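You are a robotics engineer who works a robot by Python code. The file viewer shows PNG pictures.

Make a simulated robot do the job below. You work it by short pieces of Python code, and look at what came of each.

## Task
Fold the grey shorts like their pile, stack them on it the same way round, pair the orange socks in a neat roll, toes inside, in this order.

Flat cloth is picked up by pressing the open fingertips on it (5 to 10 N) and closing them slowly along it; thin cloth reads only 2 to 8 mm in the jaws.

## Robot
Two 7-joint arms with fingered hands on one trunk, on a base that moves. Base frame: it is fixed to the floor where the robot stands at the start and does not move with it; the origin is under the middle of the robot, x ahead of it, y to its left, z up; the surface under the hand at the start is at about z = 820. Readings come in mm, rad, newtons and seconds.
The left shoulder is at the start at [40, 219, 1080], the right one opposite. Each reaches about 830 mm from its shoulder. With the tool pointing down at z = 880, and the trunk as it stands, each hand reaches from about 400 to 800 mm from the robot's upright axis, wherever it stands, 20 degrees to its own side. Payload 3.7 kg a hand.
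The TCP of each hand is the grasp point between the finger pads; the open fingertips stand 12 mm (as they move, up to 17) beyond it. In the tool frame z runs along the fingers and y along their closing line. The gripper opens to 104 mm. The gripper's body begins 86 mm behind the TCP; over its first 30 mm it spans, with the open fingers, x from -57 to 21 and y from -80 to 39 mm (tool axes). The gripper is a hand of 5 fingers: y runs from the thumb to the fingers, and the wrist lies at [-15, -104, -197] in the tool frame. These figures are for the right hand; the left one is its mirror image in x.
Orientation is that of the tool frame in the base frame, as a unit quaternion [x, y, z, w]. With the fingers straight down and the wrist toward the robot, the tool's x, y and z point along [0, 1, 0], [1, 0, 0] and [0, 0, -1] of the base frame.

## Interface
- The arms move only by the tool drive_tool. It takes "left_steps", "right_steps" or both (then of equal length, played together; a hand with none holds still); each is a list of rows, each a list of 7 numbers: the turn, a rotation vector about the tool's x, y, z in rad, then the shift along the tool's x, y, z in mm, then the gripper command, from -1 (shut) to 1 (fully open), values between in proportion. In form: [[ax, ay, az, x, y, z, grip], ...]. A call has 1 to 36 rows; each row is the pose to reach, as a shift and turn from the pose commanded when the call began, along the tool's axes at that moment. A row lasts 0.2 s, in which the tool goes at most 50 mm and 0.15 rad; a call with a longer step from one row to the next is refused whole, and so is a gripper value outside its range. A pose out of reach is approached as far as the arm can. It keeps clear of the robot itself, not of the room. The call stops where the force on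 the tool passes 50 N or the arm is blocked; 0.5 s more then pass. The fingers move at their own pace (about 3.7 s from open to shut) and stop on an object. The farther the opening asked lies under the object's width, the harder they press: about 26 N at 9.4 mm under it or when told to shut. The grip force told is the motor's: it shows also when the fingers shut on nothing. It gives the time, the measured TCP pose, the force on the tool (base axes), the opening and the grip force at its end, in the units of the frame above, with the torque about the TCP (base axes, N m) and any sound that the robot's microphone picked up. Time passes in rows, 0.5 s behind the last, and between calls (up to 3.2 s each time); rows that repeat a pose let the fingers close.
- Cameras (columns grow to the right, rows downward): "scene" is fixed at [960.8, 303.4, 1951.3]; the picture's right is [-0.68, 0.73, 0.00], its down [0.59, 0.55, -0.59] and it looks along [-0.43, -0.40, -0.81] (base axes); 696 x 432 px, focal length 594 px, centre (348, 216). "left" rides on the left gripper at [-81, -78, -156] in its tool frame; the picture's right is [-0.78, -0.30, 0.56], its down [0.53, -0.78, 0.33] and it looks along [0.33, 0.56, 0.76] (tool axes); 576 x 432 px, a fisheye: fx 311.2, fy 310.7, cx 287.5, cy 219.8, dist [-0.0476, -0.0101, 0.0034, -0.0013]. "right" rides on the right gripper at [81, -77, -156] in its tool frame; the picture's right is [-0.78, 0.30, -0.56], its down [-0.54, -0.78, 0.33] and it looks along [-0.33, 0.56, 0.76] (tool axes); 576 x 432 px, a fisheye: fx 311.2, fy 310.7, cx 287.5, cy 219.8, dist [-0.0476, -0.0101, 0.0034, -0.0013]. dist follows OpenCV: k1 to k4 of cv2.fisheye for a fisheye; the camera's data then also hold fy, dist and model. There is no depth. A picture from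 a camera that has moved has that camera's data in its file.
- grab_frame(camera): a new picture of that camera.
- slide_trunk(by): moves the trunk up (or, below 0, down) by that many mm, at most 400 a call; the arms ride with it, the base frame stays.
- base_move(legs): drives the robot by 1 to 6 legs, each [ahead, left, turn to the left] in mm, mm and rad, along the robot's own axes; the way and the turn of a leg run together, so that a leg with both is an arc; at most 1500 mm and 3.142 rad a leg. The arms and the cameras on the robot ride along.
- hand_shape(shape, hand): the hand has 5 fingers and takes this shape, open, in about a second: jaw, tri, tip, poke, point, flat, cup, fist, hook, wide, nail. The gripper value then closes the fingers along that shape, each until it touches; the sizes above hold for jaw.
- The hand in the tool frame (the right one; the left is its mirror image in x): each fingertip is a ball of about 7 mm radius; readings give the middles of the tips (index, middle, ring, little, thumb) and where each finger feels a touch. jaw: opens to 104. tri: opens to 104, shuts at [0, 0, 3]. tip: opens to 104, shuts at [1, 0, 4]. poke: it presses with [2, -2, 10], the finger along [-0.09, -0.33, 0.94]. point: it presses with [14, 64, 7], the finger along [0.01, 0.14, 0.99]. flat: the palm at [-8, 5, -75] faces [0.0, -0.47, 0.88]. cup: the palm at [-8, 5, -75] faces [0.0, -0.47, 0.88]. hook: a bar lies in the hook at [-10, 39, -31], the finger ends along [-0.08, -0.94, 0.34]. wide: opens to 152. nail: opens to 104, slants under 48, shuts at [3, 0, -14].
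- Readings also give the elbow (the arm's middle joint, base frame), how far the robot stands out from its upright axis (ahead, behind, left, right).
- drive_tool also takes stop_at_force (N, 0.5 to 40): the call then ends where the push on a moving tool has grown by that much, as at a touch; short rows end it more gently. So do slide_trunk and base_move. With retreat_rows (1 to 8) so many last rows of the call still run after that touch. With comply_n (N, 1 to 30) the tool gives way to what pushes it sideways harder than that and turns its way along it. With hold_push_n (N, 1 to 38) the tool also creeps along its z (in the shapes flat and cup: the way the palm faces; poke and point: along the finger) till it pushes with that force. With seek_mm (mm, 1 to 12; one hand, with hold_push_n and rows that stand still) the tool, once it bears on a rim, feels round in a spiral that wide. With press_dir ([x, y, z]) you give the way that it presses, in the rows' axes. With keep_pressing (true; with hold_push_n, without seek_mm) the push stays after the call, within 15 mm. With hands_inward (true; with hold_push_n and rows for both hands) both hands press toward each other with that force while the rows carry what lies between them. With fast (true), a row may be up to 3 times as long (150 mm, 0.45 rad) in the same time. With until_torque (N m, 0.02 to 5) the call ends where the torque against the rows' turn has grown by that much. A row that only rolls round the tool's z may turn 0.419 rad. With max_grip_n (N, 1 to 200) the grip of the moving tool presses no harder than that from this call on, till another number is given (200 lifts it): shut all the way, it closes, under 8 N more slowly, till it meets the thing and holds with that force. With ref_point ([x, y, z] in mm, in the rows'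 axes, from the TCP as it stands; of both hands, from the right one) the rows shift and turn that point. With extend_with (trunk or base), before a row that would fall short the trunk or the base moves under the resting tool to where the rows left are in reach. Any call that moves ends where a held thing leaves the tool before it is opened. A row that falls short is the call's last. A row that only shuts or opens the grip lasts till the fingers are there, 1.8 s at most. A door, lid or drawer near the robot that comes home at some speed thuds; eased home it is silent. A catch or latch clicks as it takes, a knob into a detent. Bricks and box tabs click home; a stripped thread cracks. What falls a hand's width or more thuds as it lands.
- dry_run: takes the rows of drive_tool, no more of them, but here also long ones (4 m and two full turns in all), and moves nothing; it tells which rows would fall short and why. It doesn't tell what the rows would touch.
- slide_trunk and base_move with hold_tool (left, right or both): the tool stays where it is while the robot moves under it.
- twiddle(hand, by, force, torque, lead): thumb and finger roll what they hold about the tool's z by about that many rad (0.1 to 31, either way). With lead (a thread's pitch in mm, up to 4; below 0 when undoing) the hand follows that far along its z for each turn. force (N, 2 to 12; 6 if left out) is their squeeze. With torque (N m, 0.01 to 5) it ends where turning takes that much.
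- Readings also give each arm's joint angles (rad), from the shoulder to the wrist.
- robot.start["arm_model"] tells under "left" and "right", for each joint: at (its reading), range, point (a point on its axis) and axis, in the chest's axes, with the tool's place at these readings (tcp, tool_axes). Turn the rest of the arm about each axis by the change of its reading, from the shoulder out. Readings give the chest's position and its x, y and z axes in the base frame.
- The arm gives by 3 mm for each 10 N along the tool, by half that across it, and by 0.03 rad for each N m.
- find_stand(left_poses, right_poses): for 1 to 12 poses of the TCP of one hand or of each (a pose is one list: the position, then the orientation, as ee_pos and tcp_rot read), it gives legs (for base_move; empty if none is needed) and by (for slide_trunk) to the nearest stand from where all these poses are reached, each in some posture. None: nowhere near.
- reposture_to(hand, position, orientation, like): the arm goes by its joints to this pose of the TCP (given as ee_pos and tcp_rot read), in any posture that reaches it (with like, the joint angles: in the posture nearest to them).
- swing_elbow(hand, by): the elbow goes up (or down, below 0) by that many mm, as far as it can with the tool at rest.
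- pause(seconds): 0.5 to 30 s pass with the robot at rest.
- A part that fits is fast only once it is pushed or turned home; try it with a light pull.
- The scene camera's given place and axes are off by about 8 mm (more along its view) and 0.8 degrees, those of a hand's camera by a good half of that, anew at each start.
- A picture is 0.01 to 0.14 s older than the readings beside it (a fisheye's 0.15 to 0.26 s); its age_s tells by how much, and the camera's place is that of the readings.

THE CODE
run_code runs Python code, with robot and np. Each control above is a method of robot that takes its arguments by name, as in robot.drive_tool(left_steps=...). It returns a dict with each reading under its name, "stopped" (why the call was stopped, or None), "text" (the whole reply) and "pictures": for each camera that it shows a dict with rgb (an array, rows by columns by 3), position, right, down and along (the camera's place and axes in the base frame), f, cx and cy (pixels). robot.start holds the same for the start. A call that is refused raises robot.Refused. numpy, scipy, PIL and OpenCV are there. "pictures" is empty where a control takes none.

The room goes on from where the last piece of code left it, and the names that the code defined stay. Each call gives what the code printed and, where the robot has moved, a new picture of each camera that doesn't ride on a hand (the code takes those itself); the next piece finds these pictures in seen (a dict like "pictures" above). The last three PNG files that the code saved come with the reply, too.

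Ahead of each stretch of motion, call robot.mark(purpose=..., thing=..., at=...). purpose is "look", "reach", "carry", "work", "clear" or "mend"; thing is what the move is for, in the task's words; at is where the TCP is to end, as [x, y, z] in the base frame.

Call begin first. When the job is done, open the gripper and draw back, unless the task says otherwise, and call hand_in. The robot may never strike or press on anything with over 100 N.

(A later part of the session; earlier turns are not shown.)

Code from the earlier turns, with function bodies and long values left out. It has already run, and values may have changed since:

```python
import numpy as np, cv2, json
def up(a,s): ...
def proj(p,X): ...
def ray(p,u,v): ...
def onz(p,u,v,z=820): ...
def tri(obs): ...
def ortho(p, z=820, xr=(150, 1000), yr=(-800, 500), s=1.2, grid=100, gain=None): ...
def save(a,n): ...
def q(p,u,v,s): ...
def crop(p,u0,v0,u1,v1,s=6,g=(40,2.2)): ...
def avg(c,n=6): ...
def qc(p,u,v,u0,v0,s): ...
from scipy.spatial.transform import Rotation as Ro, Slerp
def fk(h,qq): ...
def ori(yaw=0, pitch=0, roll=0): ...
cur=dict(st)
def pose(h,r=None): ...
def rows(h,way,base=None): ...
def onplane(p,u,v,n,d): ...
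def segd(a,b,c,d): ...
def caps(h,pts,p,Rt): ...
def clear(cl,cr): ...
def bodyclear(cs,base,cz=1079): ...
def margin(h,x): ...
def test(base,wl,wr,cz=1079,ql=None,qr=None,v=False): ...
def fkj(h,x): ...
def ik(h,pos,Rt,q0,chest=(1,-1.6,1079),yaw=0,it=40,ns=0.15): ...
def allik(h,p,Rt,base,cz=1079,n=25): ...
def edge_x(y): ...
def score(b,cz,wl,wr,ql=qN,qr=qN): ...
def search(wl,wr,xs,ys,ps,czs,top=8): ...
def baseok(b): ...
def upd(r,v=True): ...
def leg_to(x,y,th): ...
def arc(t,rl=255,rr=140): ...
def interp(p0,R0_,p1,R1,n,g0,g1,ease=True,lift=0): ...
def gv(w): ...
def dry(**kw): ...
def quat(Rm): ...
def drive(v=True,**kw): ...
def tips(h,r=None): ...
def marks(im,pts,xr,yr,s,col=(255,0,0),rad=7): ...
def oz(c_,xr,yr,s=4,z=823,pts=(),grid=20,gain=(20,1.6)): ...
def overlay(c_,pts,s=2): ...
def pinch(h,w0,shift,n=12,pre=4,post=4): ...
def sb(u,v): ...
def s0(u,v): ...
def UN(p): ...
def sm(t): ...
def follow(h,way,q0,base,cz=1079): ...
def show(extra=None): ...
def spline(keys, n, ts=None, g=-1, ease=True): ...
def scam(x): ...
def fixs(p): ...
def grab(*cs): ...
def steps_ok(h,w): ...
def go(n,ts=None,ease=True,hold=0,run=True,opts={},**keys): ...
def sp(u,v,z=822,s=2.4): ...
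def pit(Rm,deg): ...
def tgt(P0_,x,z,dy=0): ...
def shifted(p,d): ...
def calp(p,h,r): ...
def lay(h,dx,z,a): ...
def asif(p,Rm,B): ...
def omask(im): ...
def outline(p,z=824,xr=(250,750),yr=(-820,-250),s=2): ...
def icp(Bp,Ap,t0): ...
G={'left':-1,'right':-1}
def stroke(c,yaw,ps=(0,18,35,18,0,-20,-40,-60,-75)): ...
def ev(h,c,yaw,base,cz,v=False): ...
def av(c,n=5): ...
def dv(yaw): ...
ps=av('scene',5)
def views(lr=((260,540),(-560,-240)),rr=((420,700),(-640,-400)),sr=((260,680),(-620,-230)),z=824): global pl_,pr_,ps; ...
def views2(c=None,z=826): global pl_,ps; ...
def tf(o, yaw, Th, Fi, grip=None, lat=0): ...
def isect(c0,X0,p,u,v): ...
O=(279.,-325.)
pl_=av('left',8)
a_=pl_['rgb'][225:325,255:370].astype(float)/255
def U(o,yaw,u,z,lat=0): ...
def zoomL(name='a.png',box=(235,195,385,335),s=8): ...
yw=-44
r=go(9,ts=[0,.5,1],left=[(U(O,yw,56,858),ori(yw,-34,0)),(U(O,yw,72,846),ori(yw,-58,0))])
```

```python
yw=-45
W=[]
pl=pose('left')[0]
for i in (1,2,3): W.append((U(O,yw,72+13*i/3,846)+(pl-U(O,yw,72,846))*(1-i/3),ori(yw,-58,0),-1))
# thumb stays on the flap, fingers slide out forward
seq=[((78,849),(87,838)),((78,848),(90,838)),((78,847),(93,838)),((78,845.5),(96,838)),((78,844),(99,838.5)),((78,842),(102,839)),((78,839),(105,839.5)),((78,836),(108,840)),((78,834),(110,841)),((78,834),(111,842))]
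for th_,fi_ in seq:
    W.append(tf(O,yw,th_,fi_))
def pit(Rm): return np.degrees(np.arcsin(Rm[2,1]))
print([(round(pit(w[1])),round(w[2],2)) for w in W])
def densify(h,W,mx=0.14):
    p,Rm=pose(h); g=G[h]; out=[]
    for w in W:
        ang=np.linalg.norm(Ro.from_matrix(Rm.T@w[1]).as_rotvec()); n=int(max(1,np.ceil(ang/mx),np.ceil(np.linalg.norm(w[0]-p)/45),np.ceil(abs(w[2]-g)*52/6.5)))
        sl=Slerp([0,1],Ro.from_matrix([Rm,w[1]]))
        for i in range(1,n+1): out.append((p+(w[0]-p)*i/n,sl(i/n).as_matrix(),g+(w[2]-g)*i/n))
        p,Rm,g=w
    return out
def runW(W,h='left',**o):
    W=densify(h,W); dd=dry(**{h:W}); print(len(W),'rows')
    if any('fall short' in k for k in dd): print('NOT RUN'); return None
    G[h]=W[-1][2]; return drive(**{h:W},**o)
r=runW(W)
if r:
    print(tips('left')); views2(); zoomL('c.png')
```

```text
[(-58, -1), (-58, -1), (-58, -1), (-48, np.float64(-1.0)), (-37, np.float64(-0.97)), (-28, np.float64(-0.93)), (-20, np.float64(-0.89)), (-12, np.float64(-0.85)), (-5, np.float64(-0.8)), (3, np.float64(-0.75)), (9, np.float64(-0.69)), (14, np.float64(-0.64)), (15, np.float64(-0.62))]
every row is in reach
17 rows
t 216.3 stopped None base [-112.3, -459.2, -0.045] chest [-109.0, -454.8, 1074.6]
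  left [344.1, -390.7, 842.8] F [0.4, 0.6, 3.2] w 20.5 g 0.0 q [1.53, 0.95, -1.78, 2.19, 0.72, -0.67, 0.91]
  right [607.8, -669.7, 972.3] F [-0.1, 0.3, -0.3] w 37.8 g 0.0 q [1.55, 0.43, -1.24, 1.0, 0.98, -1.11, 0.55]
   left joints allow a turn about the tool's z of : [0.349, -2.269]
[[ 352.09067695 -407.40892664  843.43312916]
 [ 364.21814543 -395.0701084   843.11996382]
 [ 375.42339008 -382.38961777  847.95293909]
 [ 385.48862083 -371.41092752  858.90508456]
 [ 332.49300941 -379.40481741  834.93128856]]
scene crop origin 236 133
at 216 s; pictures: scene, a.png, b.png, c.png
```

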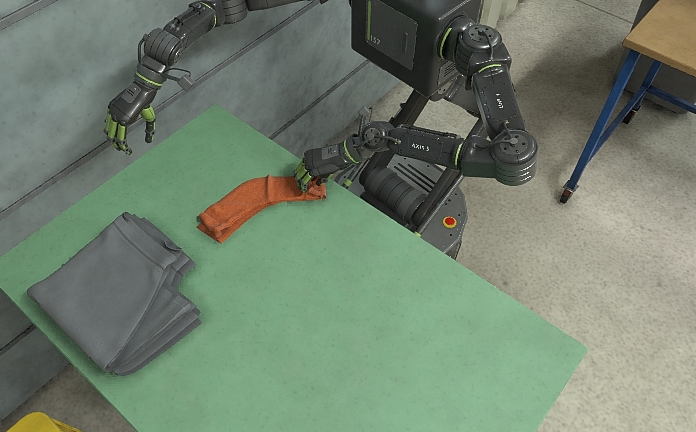

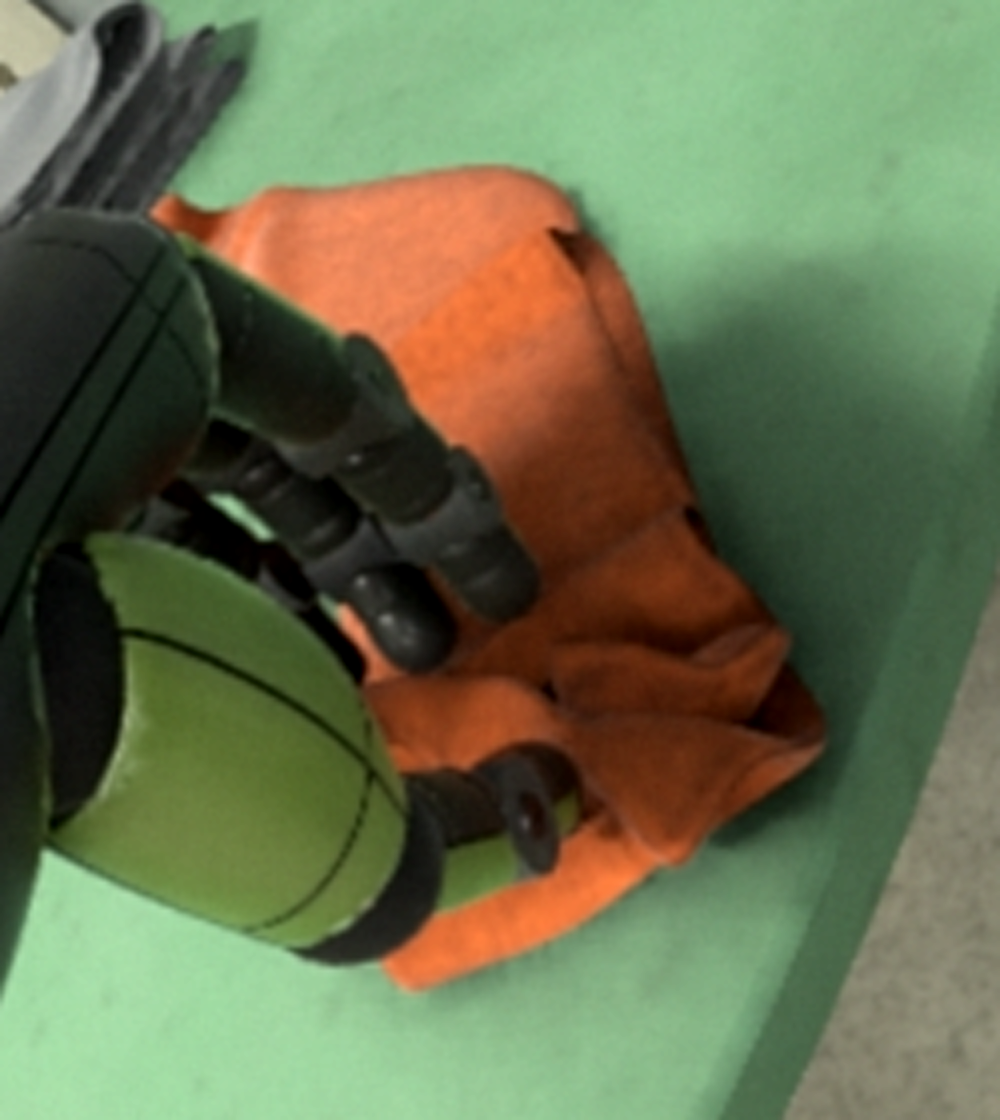

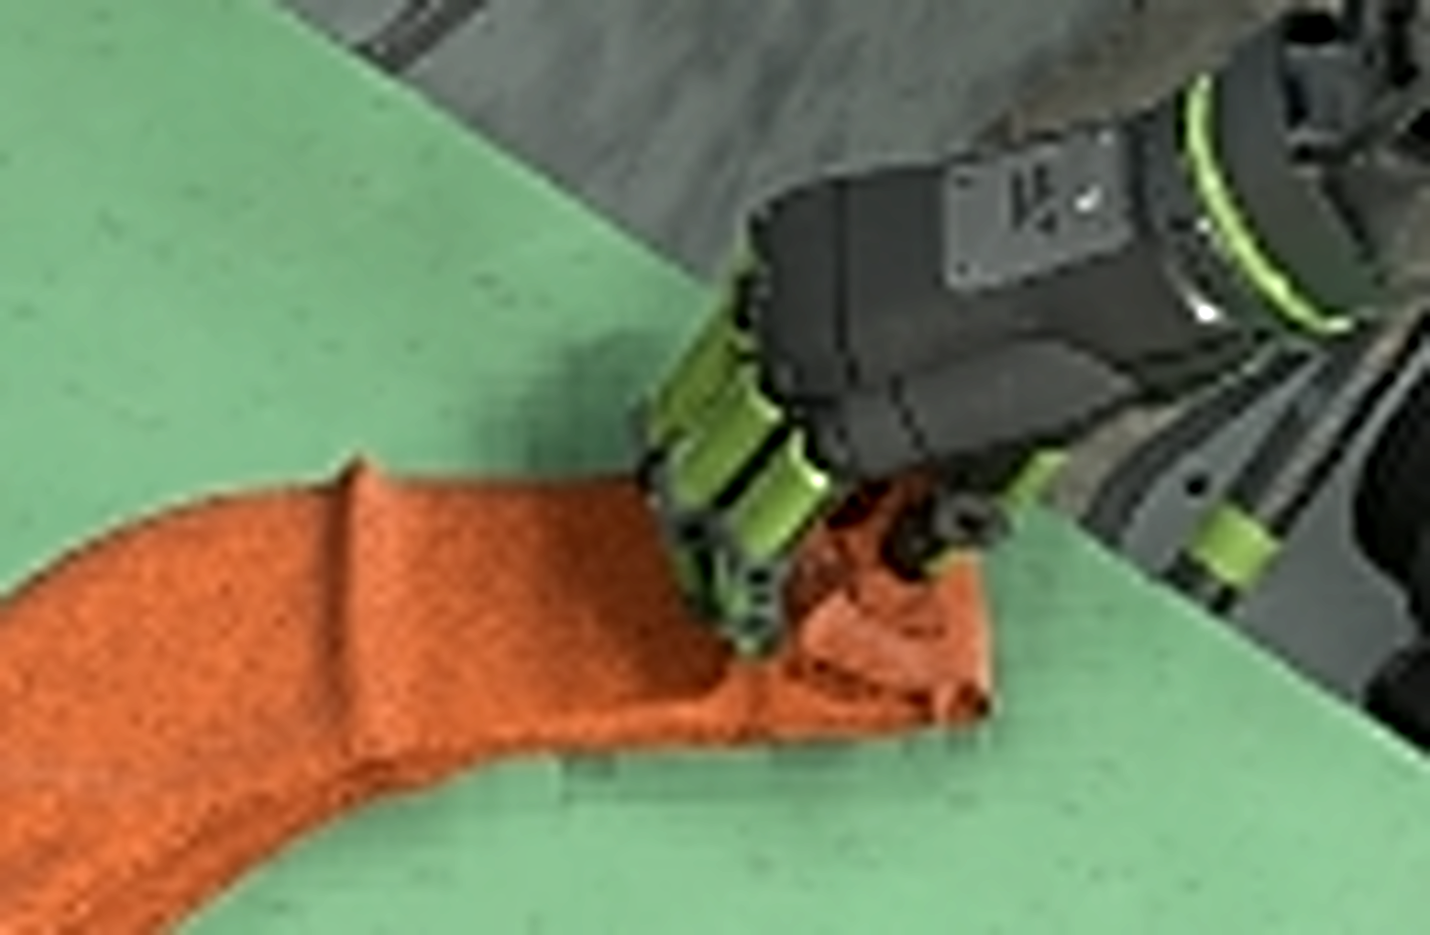

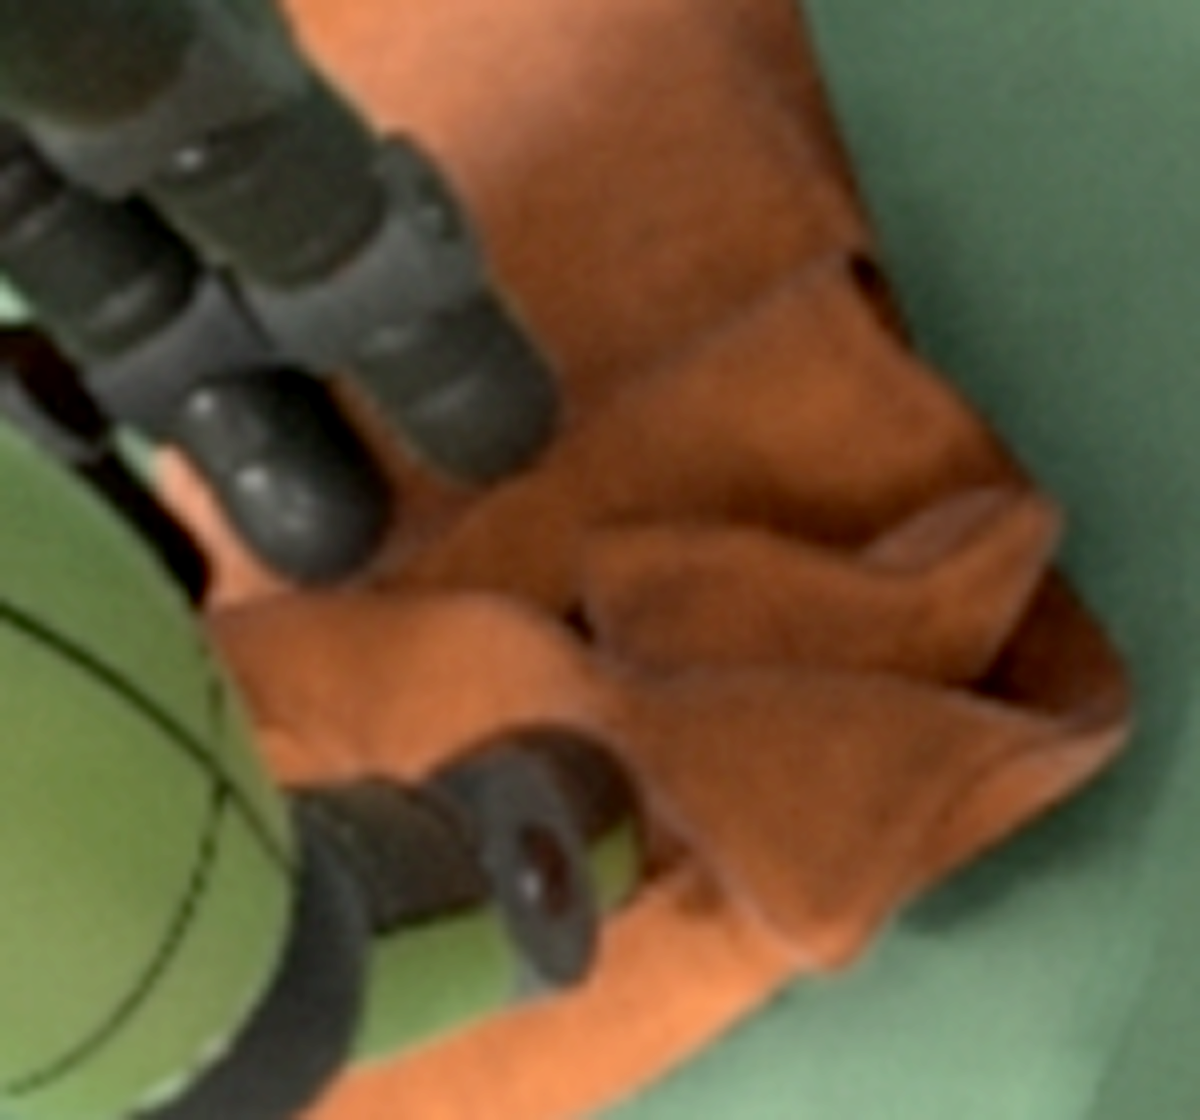

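```python
save(np.hstack([oz(pl_,(270,450),(-500,-300),s=4.5,z=828,pts=[t for t in tips('left')]),oz(ps,(270,640),(-580,-280),s=810/370,z=826,gain=(20,1.3))[:810]]),'a.png')
for nm,uv in(('rear outer',(825,740)),('rear mid',(620,900)),('rear inner',(410,988)),('outer pt',(675,862)),('front mid',(480,680)),('B outer',(790,635))):
    print(nm,onz(*qc(pl_,*uv,170,100,4),z=826).round(),onz(*qc(pl_,*uv,170,100,4),z=836).round())
```

```text
Traceback (most recent call last):
  File "code93", line 1, in <module>
    save(np.hstack([oz(pl_,(270,450),(-500,-300),s=4.5,z=828,pts=[t for t in tips('left')]),oz(ps,(270,640),(-580,-280),s=810/370,z=826,gain=(20,1.3))[:810]]),'a.png')
         ~~~~~~~~~^^^^^^^^^^^^^^^^^^^^^^^^^^^^^^^^^^^^^^^^^^^^^^^^^^^^^^^^^^^^^^^^^^^^^^^^^^^^^^^^^^^^^^^^^^^^^^^^^^^^^^^^^^^^^^^^^^^^^^^^^^^^^^^^^^^^^^^^^^^^
ValueError: all the input array dimensions except for the concatenation axis must match exactly, but along dimension 0, the array at index 0 has size 810 and the array at index 1 has size 809
at 216 s; pictures: none, as the robot has not moved
```

```python
def hs(*ims):
    H=max(i.shape[0] for i in ims); return np.hstack([np.pad(i,((0,H-i.shape[0]),(0,0),(0,0))) for i in ims])
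def tops(name='a.png',xr=(270,470),yr=(-520,-300),z=828):
    save(hs(oz(pl_,xr,yr,s=4.2,z=z,pts=[t for t in tips('left')],gain=(10,1.6)),oz(ps,(270,660),(-580,-280),s=2.2,z=826,gain=(20,1.3))),name)
tops()
for nm,uv in(('rear outer',(825,740)),('rear mid',(620,900)),('rear inner',(410,988)),('outer pt',(675,862)),('front mid',(480,680)),('B outer',(790,635))):
    print(nm,onz(*qc(pl_,*uv,170,100,4),z=826).round(),onz(*qc(pl_,*uv,170,100,4),z=836).round())
```

```text
rear outer [ 296. -401.  826.] [ 289. -398.  836.]
rear mid [ 317. -369.  826.] [ 309. -369.  836.]
rear inner [ 346. -342.  826.] [ 337. -343.  836.]
outer pt [ 311. -378.  826.] [ 303. -377.  836.]
front mid [ 366. -395.  826.] [ 355. -393.  836.]
B outer [ 309. -415.  826.] [ 302. -412.  836.]
at 216 s; pictures: a.png
```

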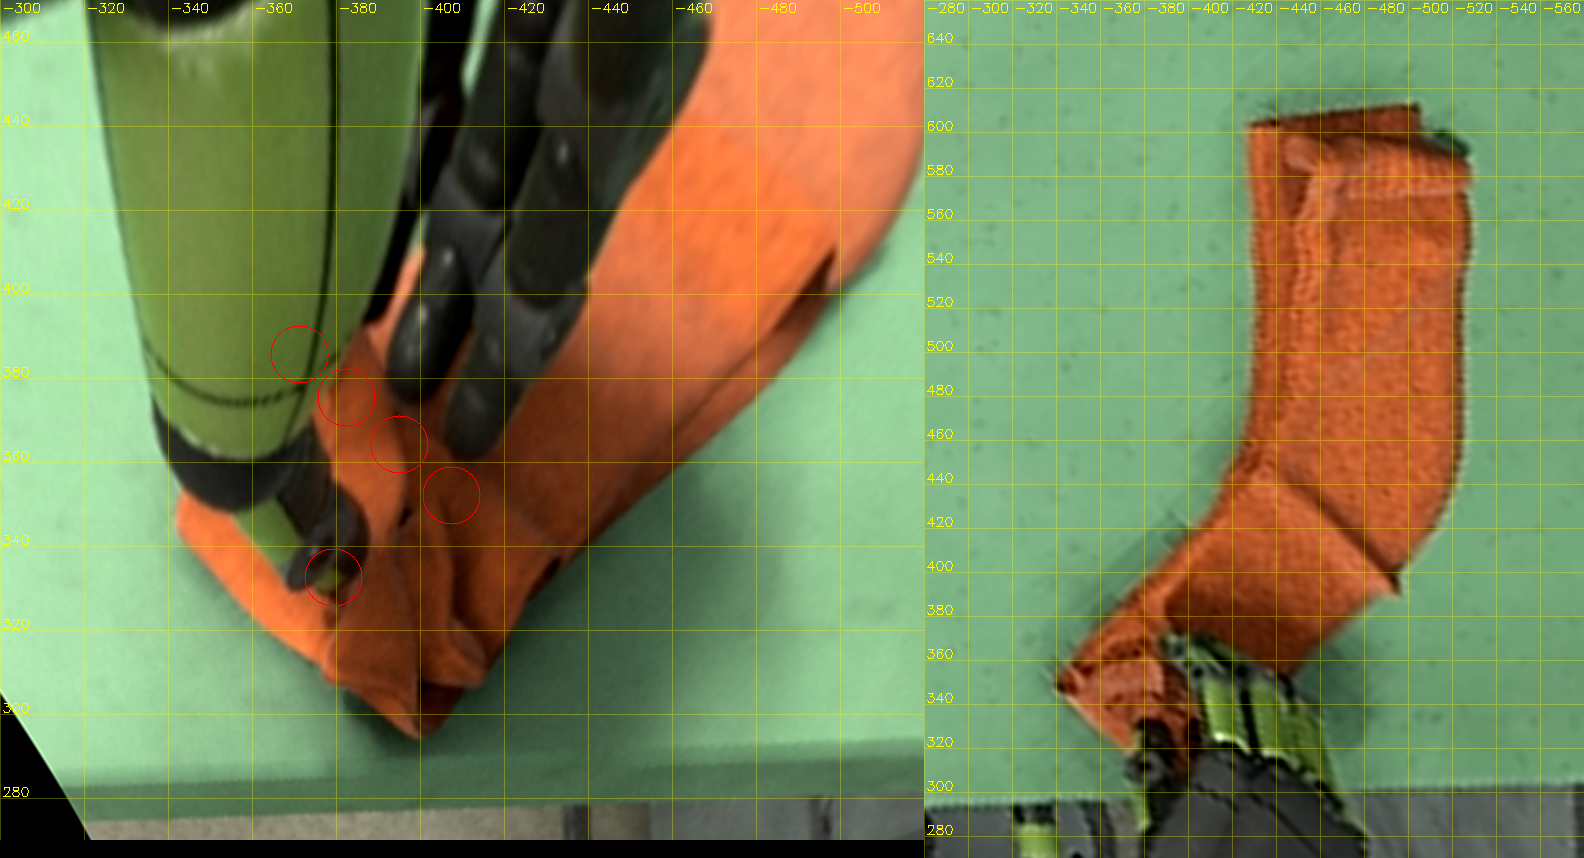

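```python
O=(318.,-370.); yw=-43
seq=[((18,846),(51,847)),((10,854),(49,850)),((-4,855),(46,850)),((-14,846),(44,846)),((-15,834),(43,839)),((-13,826.5),(42,834)),((-7,826.5),(42,833.5)),((-2,827),(42,833.5)),((-0.5,832),(42,833.5)),((1,838),(42,833.5)),((4,843),(42,833.5)),((8,848),(42,833.5)),((14,852),(42,834))]
W=[tf(O,yw,a_,b_) for a_,b_ in seq]
robot.mark(purpose='work',thing='roll the orange socks',at=W[-1][0].tolist())
r=runW(W)
if r:
    print(tips('left')); views2(); zoomL('c.png',box=(235,185,405,345),s=7)
```

```text
every row is in reach
19 rows
t 220.6 stopped None base [-112.3, -459.3, -0.045] chest [-108.0, -456.1, 1073.7]
  left [340.5, -391.6, 844.4] F [0.0, 0.2, -0.2] w 16.2 g 3.5 q [1.78, 0.45, -1.87, 1.64, 1.7, -1.26, 0.45]
  right [608.0, -670.6, 972.1] F [0.3, 0.1, 0.0] w 37.8 g 0.2 q [1.56, 0.44, -1.24, 1.01, 0.98, -1.11, 0.55]
   left joints allow a turn about the tool's z of : [1.745, -2.269]
[[ 343.85886047 -402.37496835  834.51121275]
 [ 356.17791368 -390.20677316  833.79990841]
 [ 367.0595748  -378.60553468  838.1692009 ]
 [ 382.31392789 -372.82833774  846.85359536]
 [ 334.36120185 -387.26216616  847.15469686]]
scene crop origin 236 132
at 221 s; pictures: scene, a.png, b.png, c.png
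```

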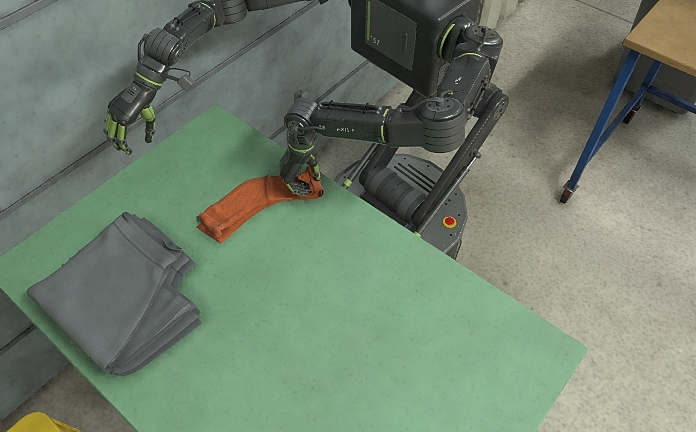

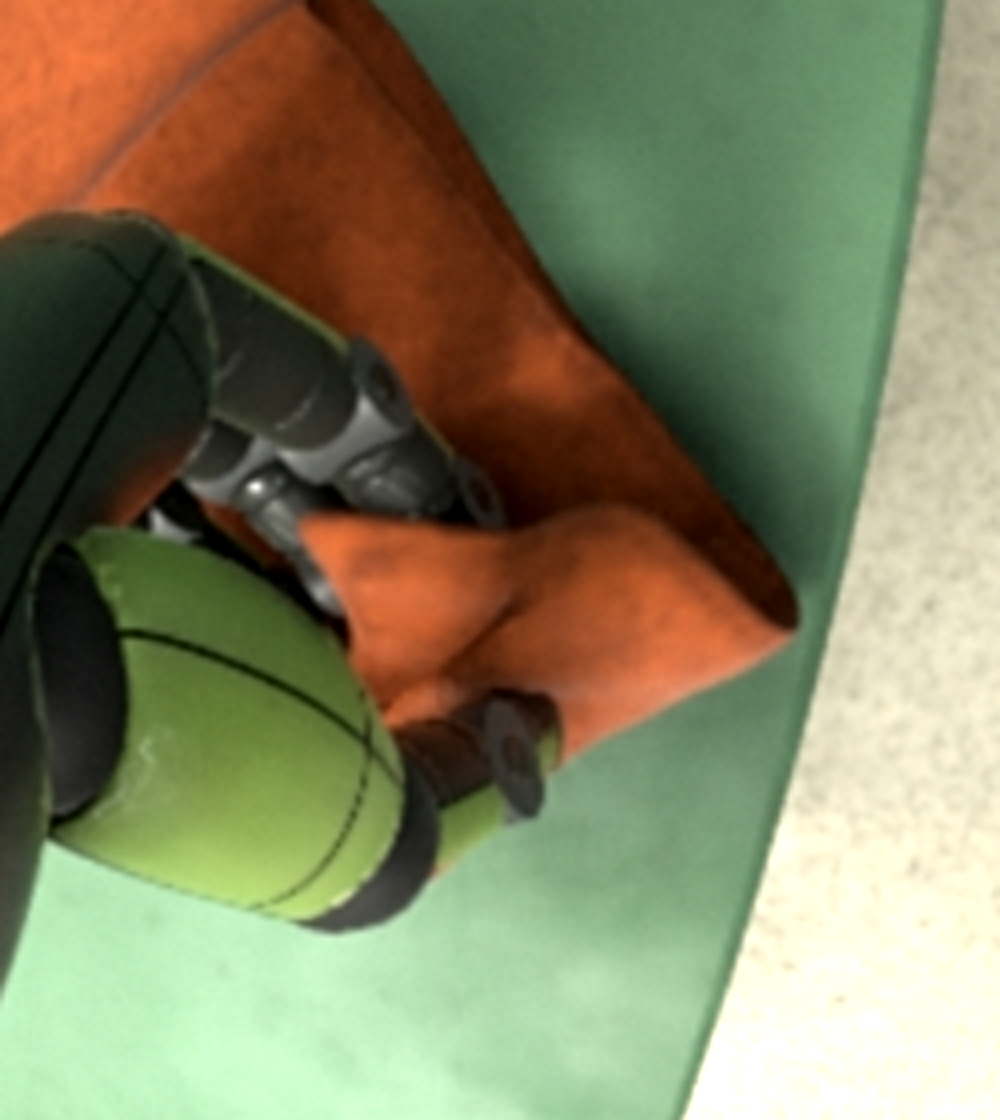

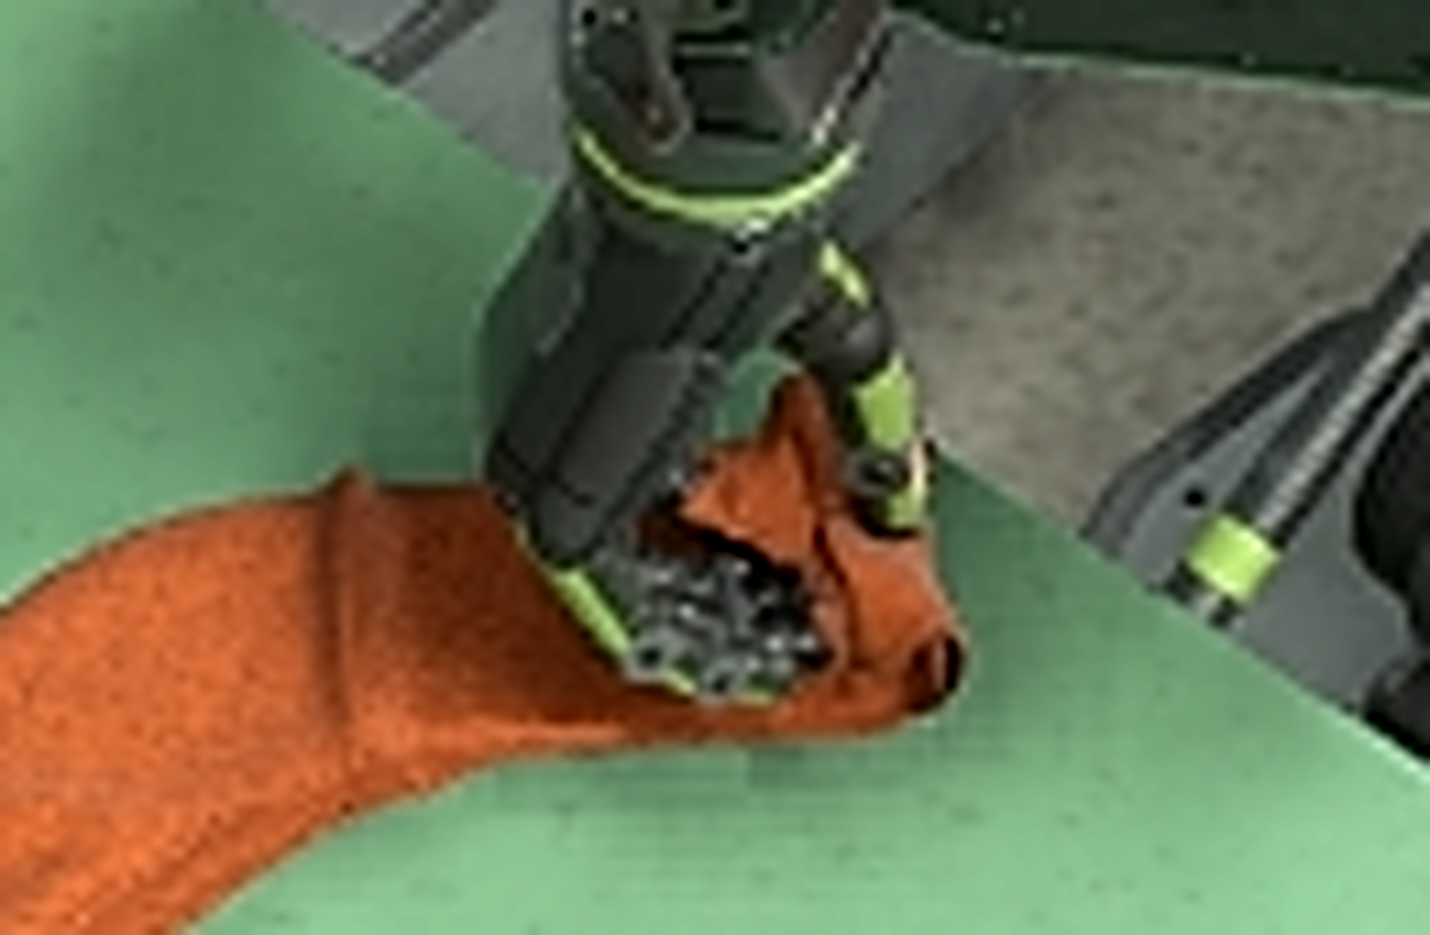

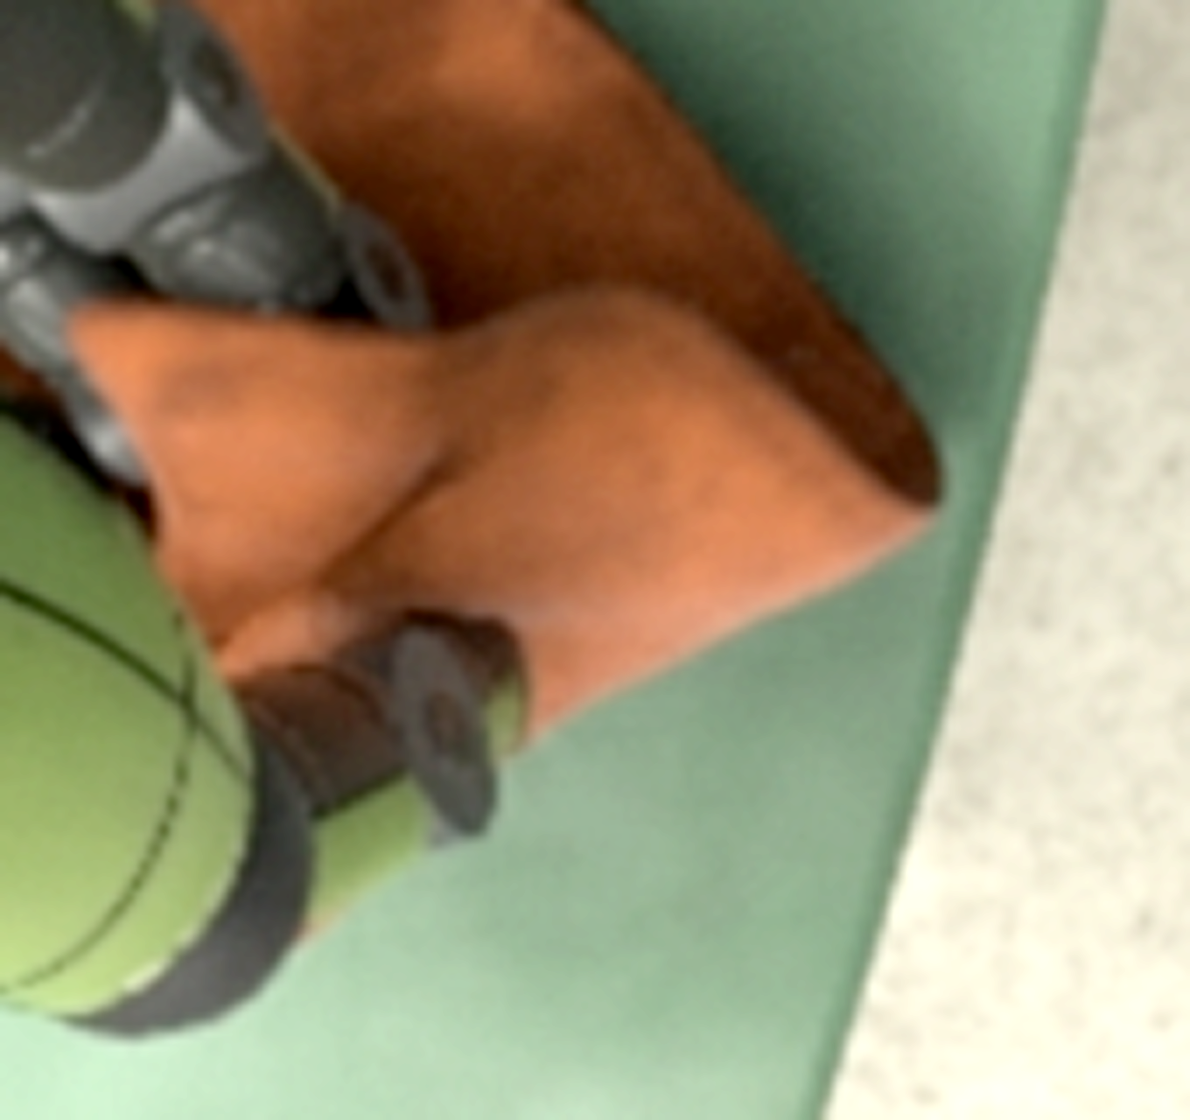

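```python
print(cur['left_fingertips'])
def uz(X,o=None,yaw=None):
    o=o or O; yaw=yw if yaw is None else yaw; D=np.array(X,float)-[o[0],o[1],0]
    return np.array([D@dv(yaw),D@dv(yaw+90),X[2]]).round(1)
so=(236,132)
for nm,l,s_ in (('inner pt',(300,515),(682,508)),('outer pt',(620,508),(795,378)),('hinge outer',(795,628),(925,440))):
    X,e=tri([qc(pl_,*l,170,100,4),qc(ps,*s_,*so,11)]); print(nm,X.round(1),np.round(e,1),uz(X))
print('hinge inner',[uz(onz(*qc(ps,968,660,*so,11),z=z)) for z in (828,836)])
print('hinge mid',[uz(onz(*qc(pl_,565,760,170,100,4),z=z)) for z in (828,836)])
print('notch',[uz(onz(*qc(pl_,490,535,170,100,4),z=z)) for z in (845,855)])
print([uz(t) for t in tips('left')])
```

```text
[[-5.6, 13.5, 3.4], [11.7, 14.5, 3.6], [27.6, 12.3, -0.2], [42.2, 14.0, -11.4], [-1.0, -7.8, 1.5]]
inner pt [ 368.7 -412.1  860.5] [1.1 1.1] [ 65.8   3.8 860.5]
outer pt [ 323.5 -423.6  855.5] [2.1 2.1] [ 40.6 -35.4 855.5]
hinge outer [ 297.7 -407.3  824.8] [0.1 0.1] [ 10.6 -41.1 824.8]
hinge inner [array([  4.7,  25.8, 828. ]), array([  4.8,  32.2, 836. ])]
hinge mid [array([ 11.5,   3.5, 828. ]), array([ 12.9,   0.1, 836. ])]
notch [array([ 49.8, -13.5, 845. ]), array([ 49.4, -17.2, 855. ])]
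[array([ 41. ,  -6. , 834.5]), array([ 41.7,  11.3, 833.8]), array([ 41.7,  27.2, 838.2]), array([ 49. ,  41.8, 846.9]), array([ 23.7,  -1.5, 847.2])]
at 221 s; pictures: none, as the robot has not moved
```

```python
yw=-42
seq=[((22,846),(52,836)),((22,845),(64,838)),((22,846),(76,845)),((20,849),(78,860)),((14,852),(67,870)),((4,854),(54,867)),((-5,851),(47,855)),((-9,841),(45,843)),((-8,831),(44,837))]
W=[tf(O,yw,a_,b_,lat=-5*min(1,i/4)) for i,(a_,b_) in enumerate(seq)]
robot.mark(purpose='work',thing='roll the orange socks',at=W[-1][0].tolist())
r=runW(W)
if r:
    print([uz(t) for t in tips('left')],cur['left_fingertips']); views2(); tops('c.png')
```

```text
every row is in reach
15 rows
t 224.3 stopped None base [-112.3, -459.2, -0.045] chest [-108.8, -455.0, 1072.7]
  left [327.1, -384.2, 837.3] F [-0.1, 0.0, 0.2] w 35.9 g 0.0 q [1.66, 0.9, -1.88, 2.22, 0.84, -0.78, 0.96]
  right [607.7, -669.8, 972.4] F [0.1, -0.3, -0.3] w 37.8 g 0.0 q [1.56, 0.43, -1.24, 1.0, 0.98, -1.11, 0.55]
   left joints allow a turn about the tool's z of : [0.349, -2.094]
[array([ 43.1, -10. , 837. ]), array([ 42.8,   6.3, 837.5]), array([ 43.2,  23.4, 840.7]), array([ 42.6,  39.1, 853.6]), array([ -9.2,  -4.2, 830.6])] [[-5.6, 26.5, 3.9], [10.7, 26.3, 3.3], [27.8, 27.2, 0.2], [43.5, 28.3, -12.7], [0.3, -26.1, 3.3]]
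scene crop origin 242 130
at 224 s; pictures: scene, a.png, b.png, c.png
```

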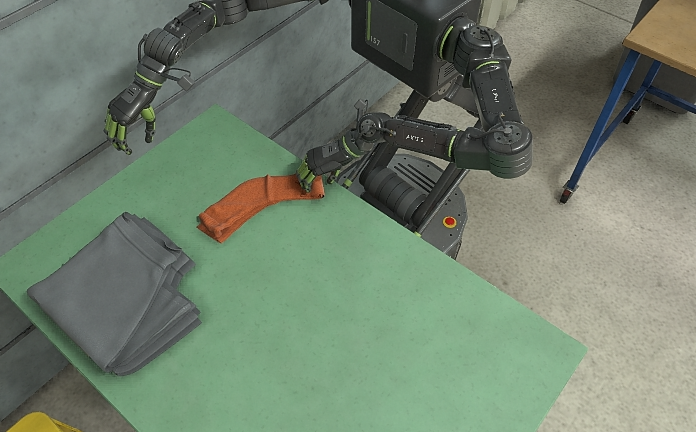

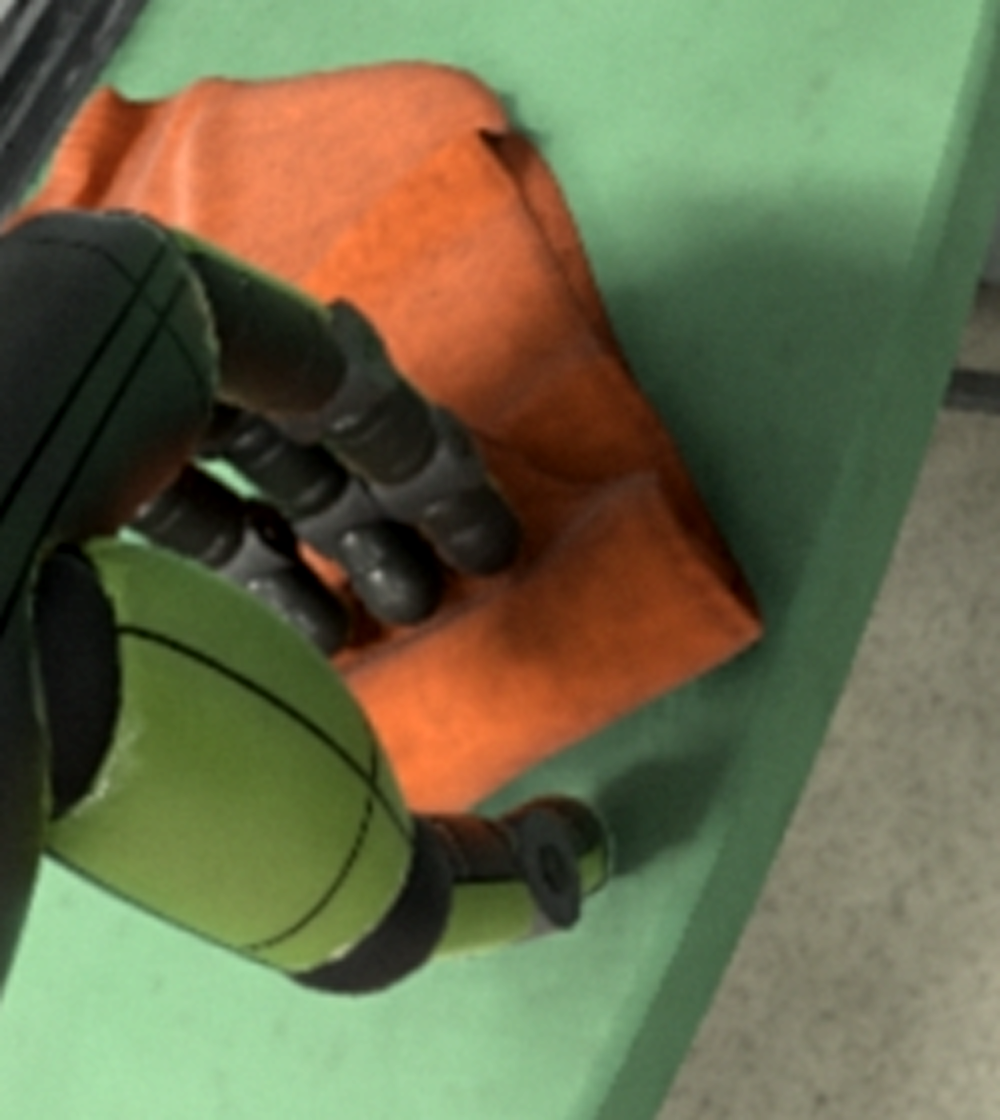

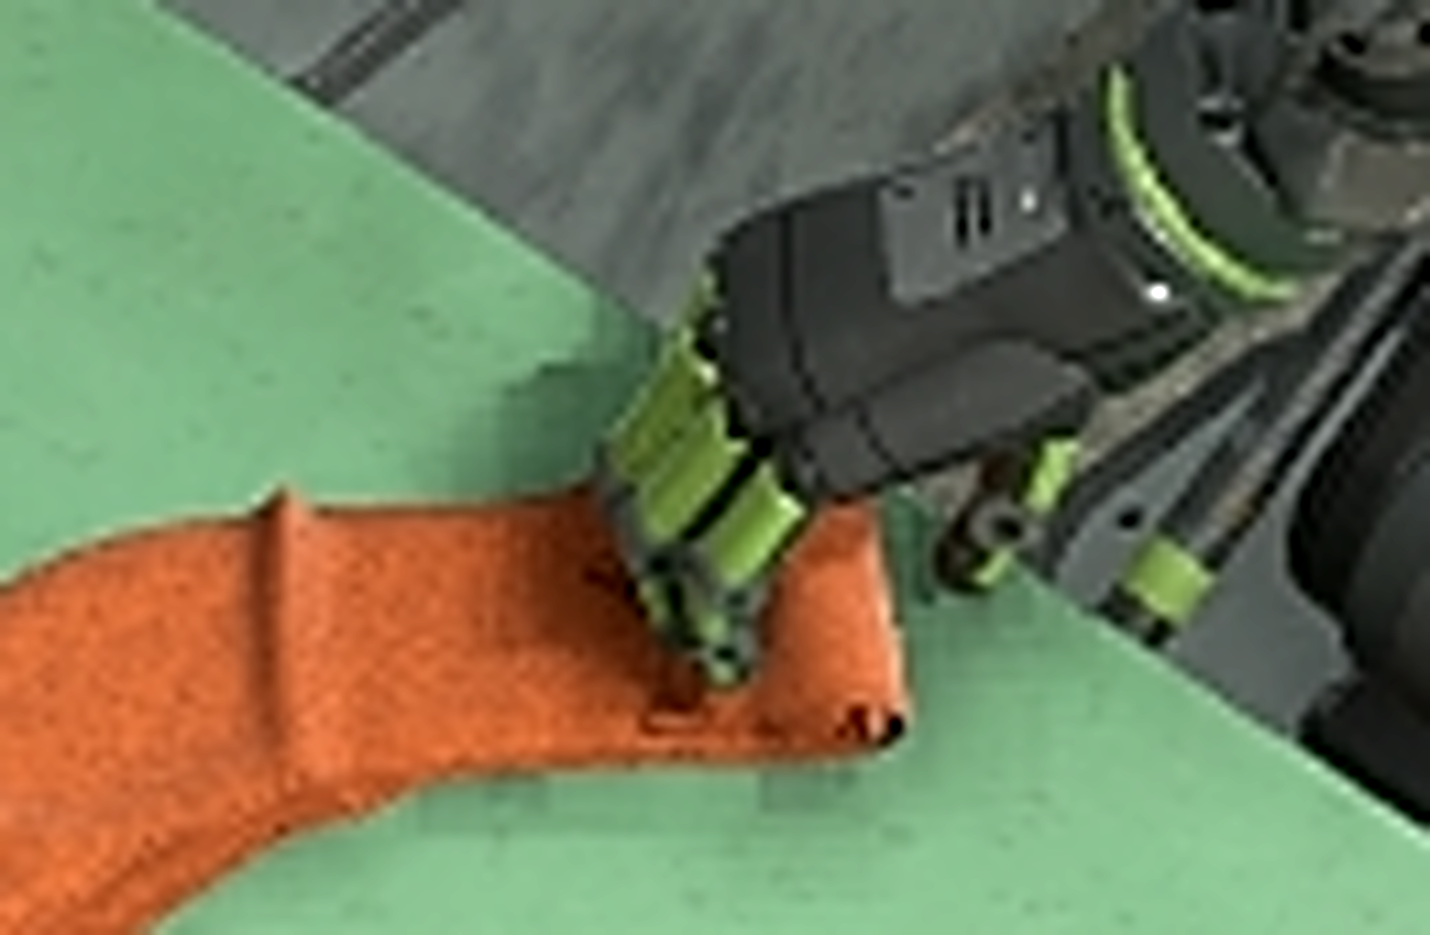

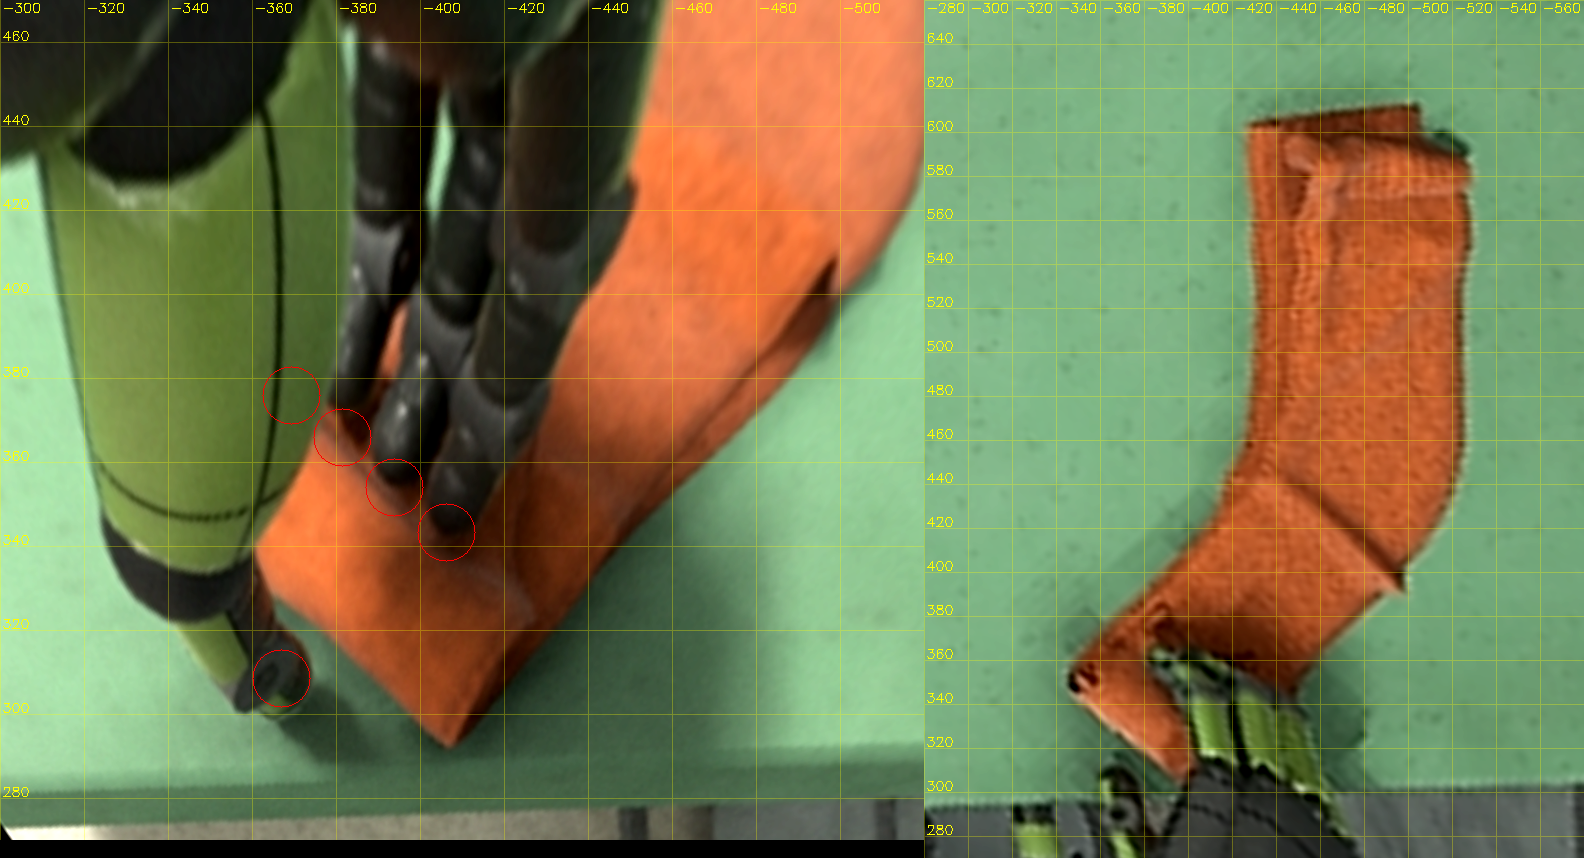

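```python
O=(float(U((318,-370),-42,43,0,-5)[0]),float(U((318,-370),-42,43,0,-5)[1])); yw=-45   # origin now at the fingertips
seq=[((-47,826.5),(0,833.5)),((-42,826.5),(0,833)),((-37,827),(0,833)),((-33,829),(0,833)),((-29,832),(0,833)),((-25,835),(0,833)),((-21,838),(0,833)),((-18,840),(0,833.5))]
W=[tf(O,yw,a_,b_) for a_,b_ in seq]
W+=[tf(O,yw,(-16,841),(0,834),grip=-1)]*4
robot.mark(purpose='work',thing='roll the orange socks',at=W[-1][0].tolist())
r=runW(W)
if r:
    print([uz(t) for t in tips('left')],cur['left_fingertips']); views2(); zoomL('c.png',box=(235,185,405,345),s=7)
```

```text
every row is in reach
13 rows
t 227.4 stopped None base [-112.3, -459.3, -0.045] chest [-108.4, -455.9, 1074.0]
  left [342.6, -398.6, 841.4] F [-0.4, -0.4, 1.4] w 5.9 g 25.9 q [1.83, 0.53, -1.94, 1.78, 1.6, -1.05, 0.5]
  right [607.8, -670.6, 972.2] F [0.2, -0.2, -0.5] w 37.8 g 0.1 q [1.56, 0.43, -1.24, 1.01, 0.98, -1.11, 0.55]
   left_mean force : [-0.02, -0.17, 1.28]
   right_mean force : [0.15, -0.15, -0.41]
   left joints allow a turn about the tool's z of : [1.92, -2.618]
[array([  4.1,  -6.1, 833.2]), array([  2.8,  11.1, 833.2]), array([ -1.3,  27.3, 839.8]), array([  5.1,  42.9, 850.1]), array([-12.5,  -1.7, 842.6])] [[-6.0, 12.0, 4.2], [11.2, 10.7, 4.7], [27.4, 4.5, -0.1], [43.0, 6.7, -12.0], [-1.6, -6.9, 1.4]]
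scene crop origin 234 131
at 227 s; pictures: scene, a.png, b.png, c.png
```

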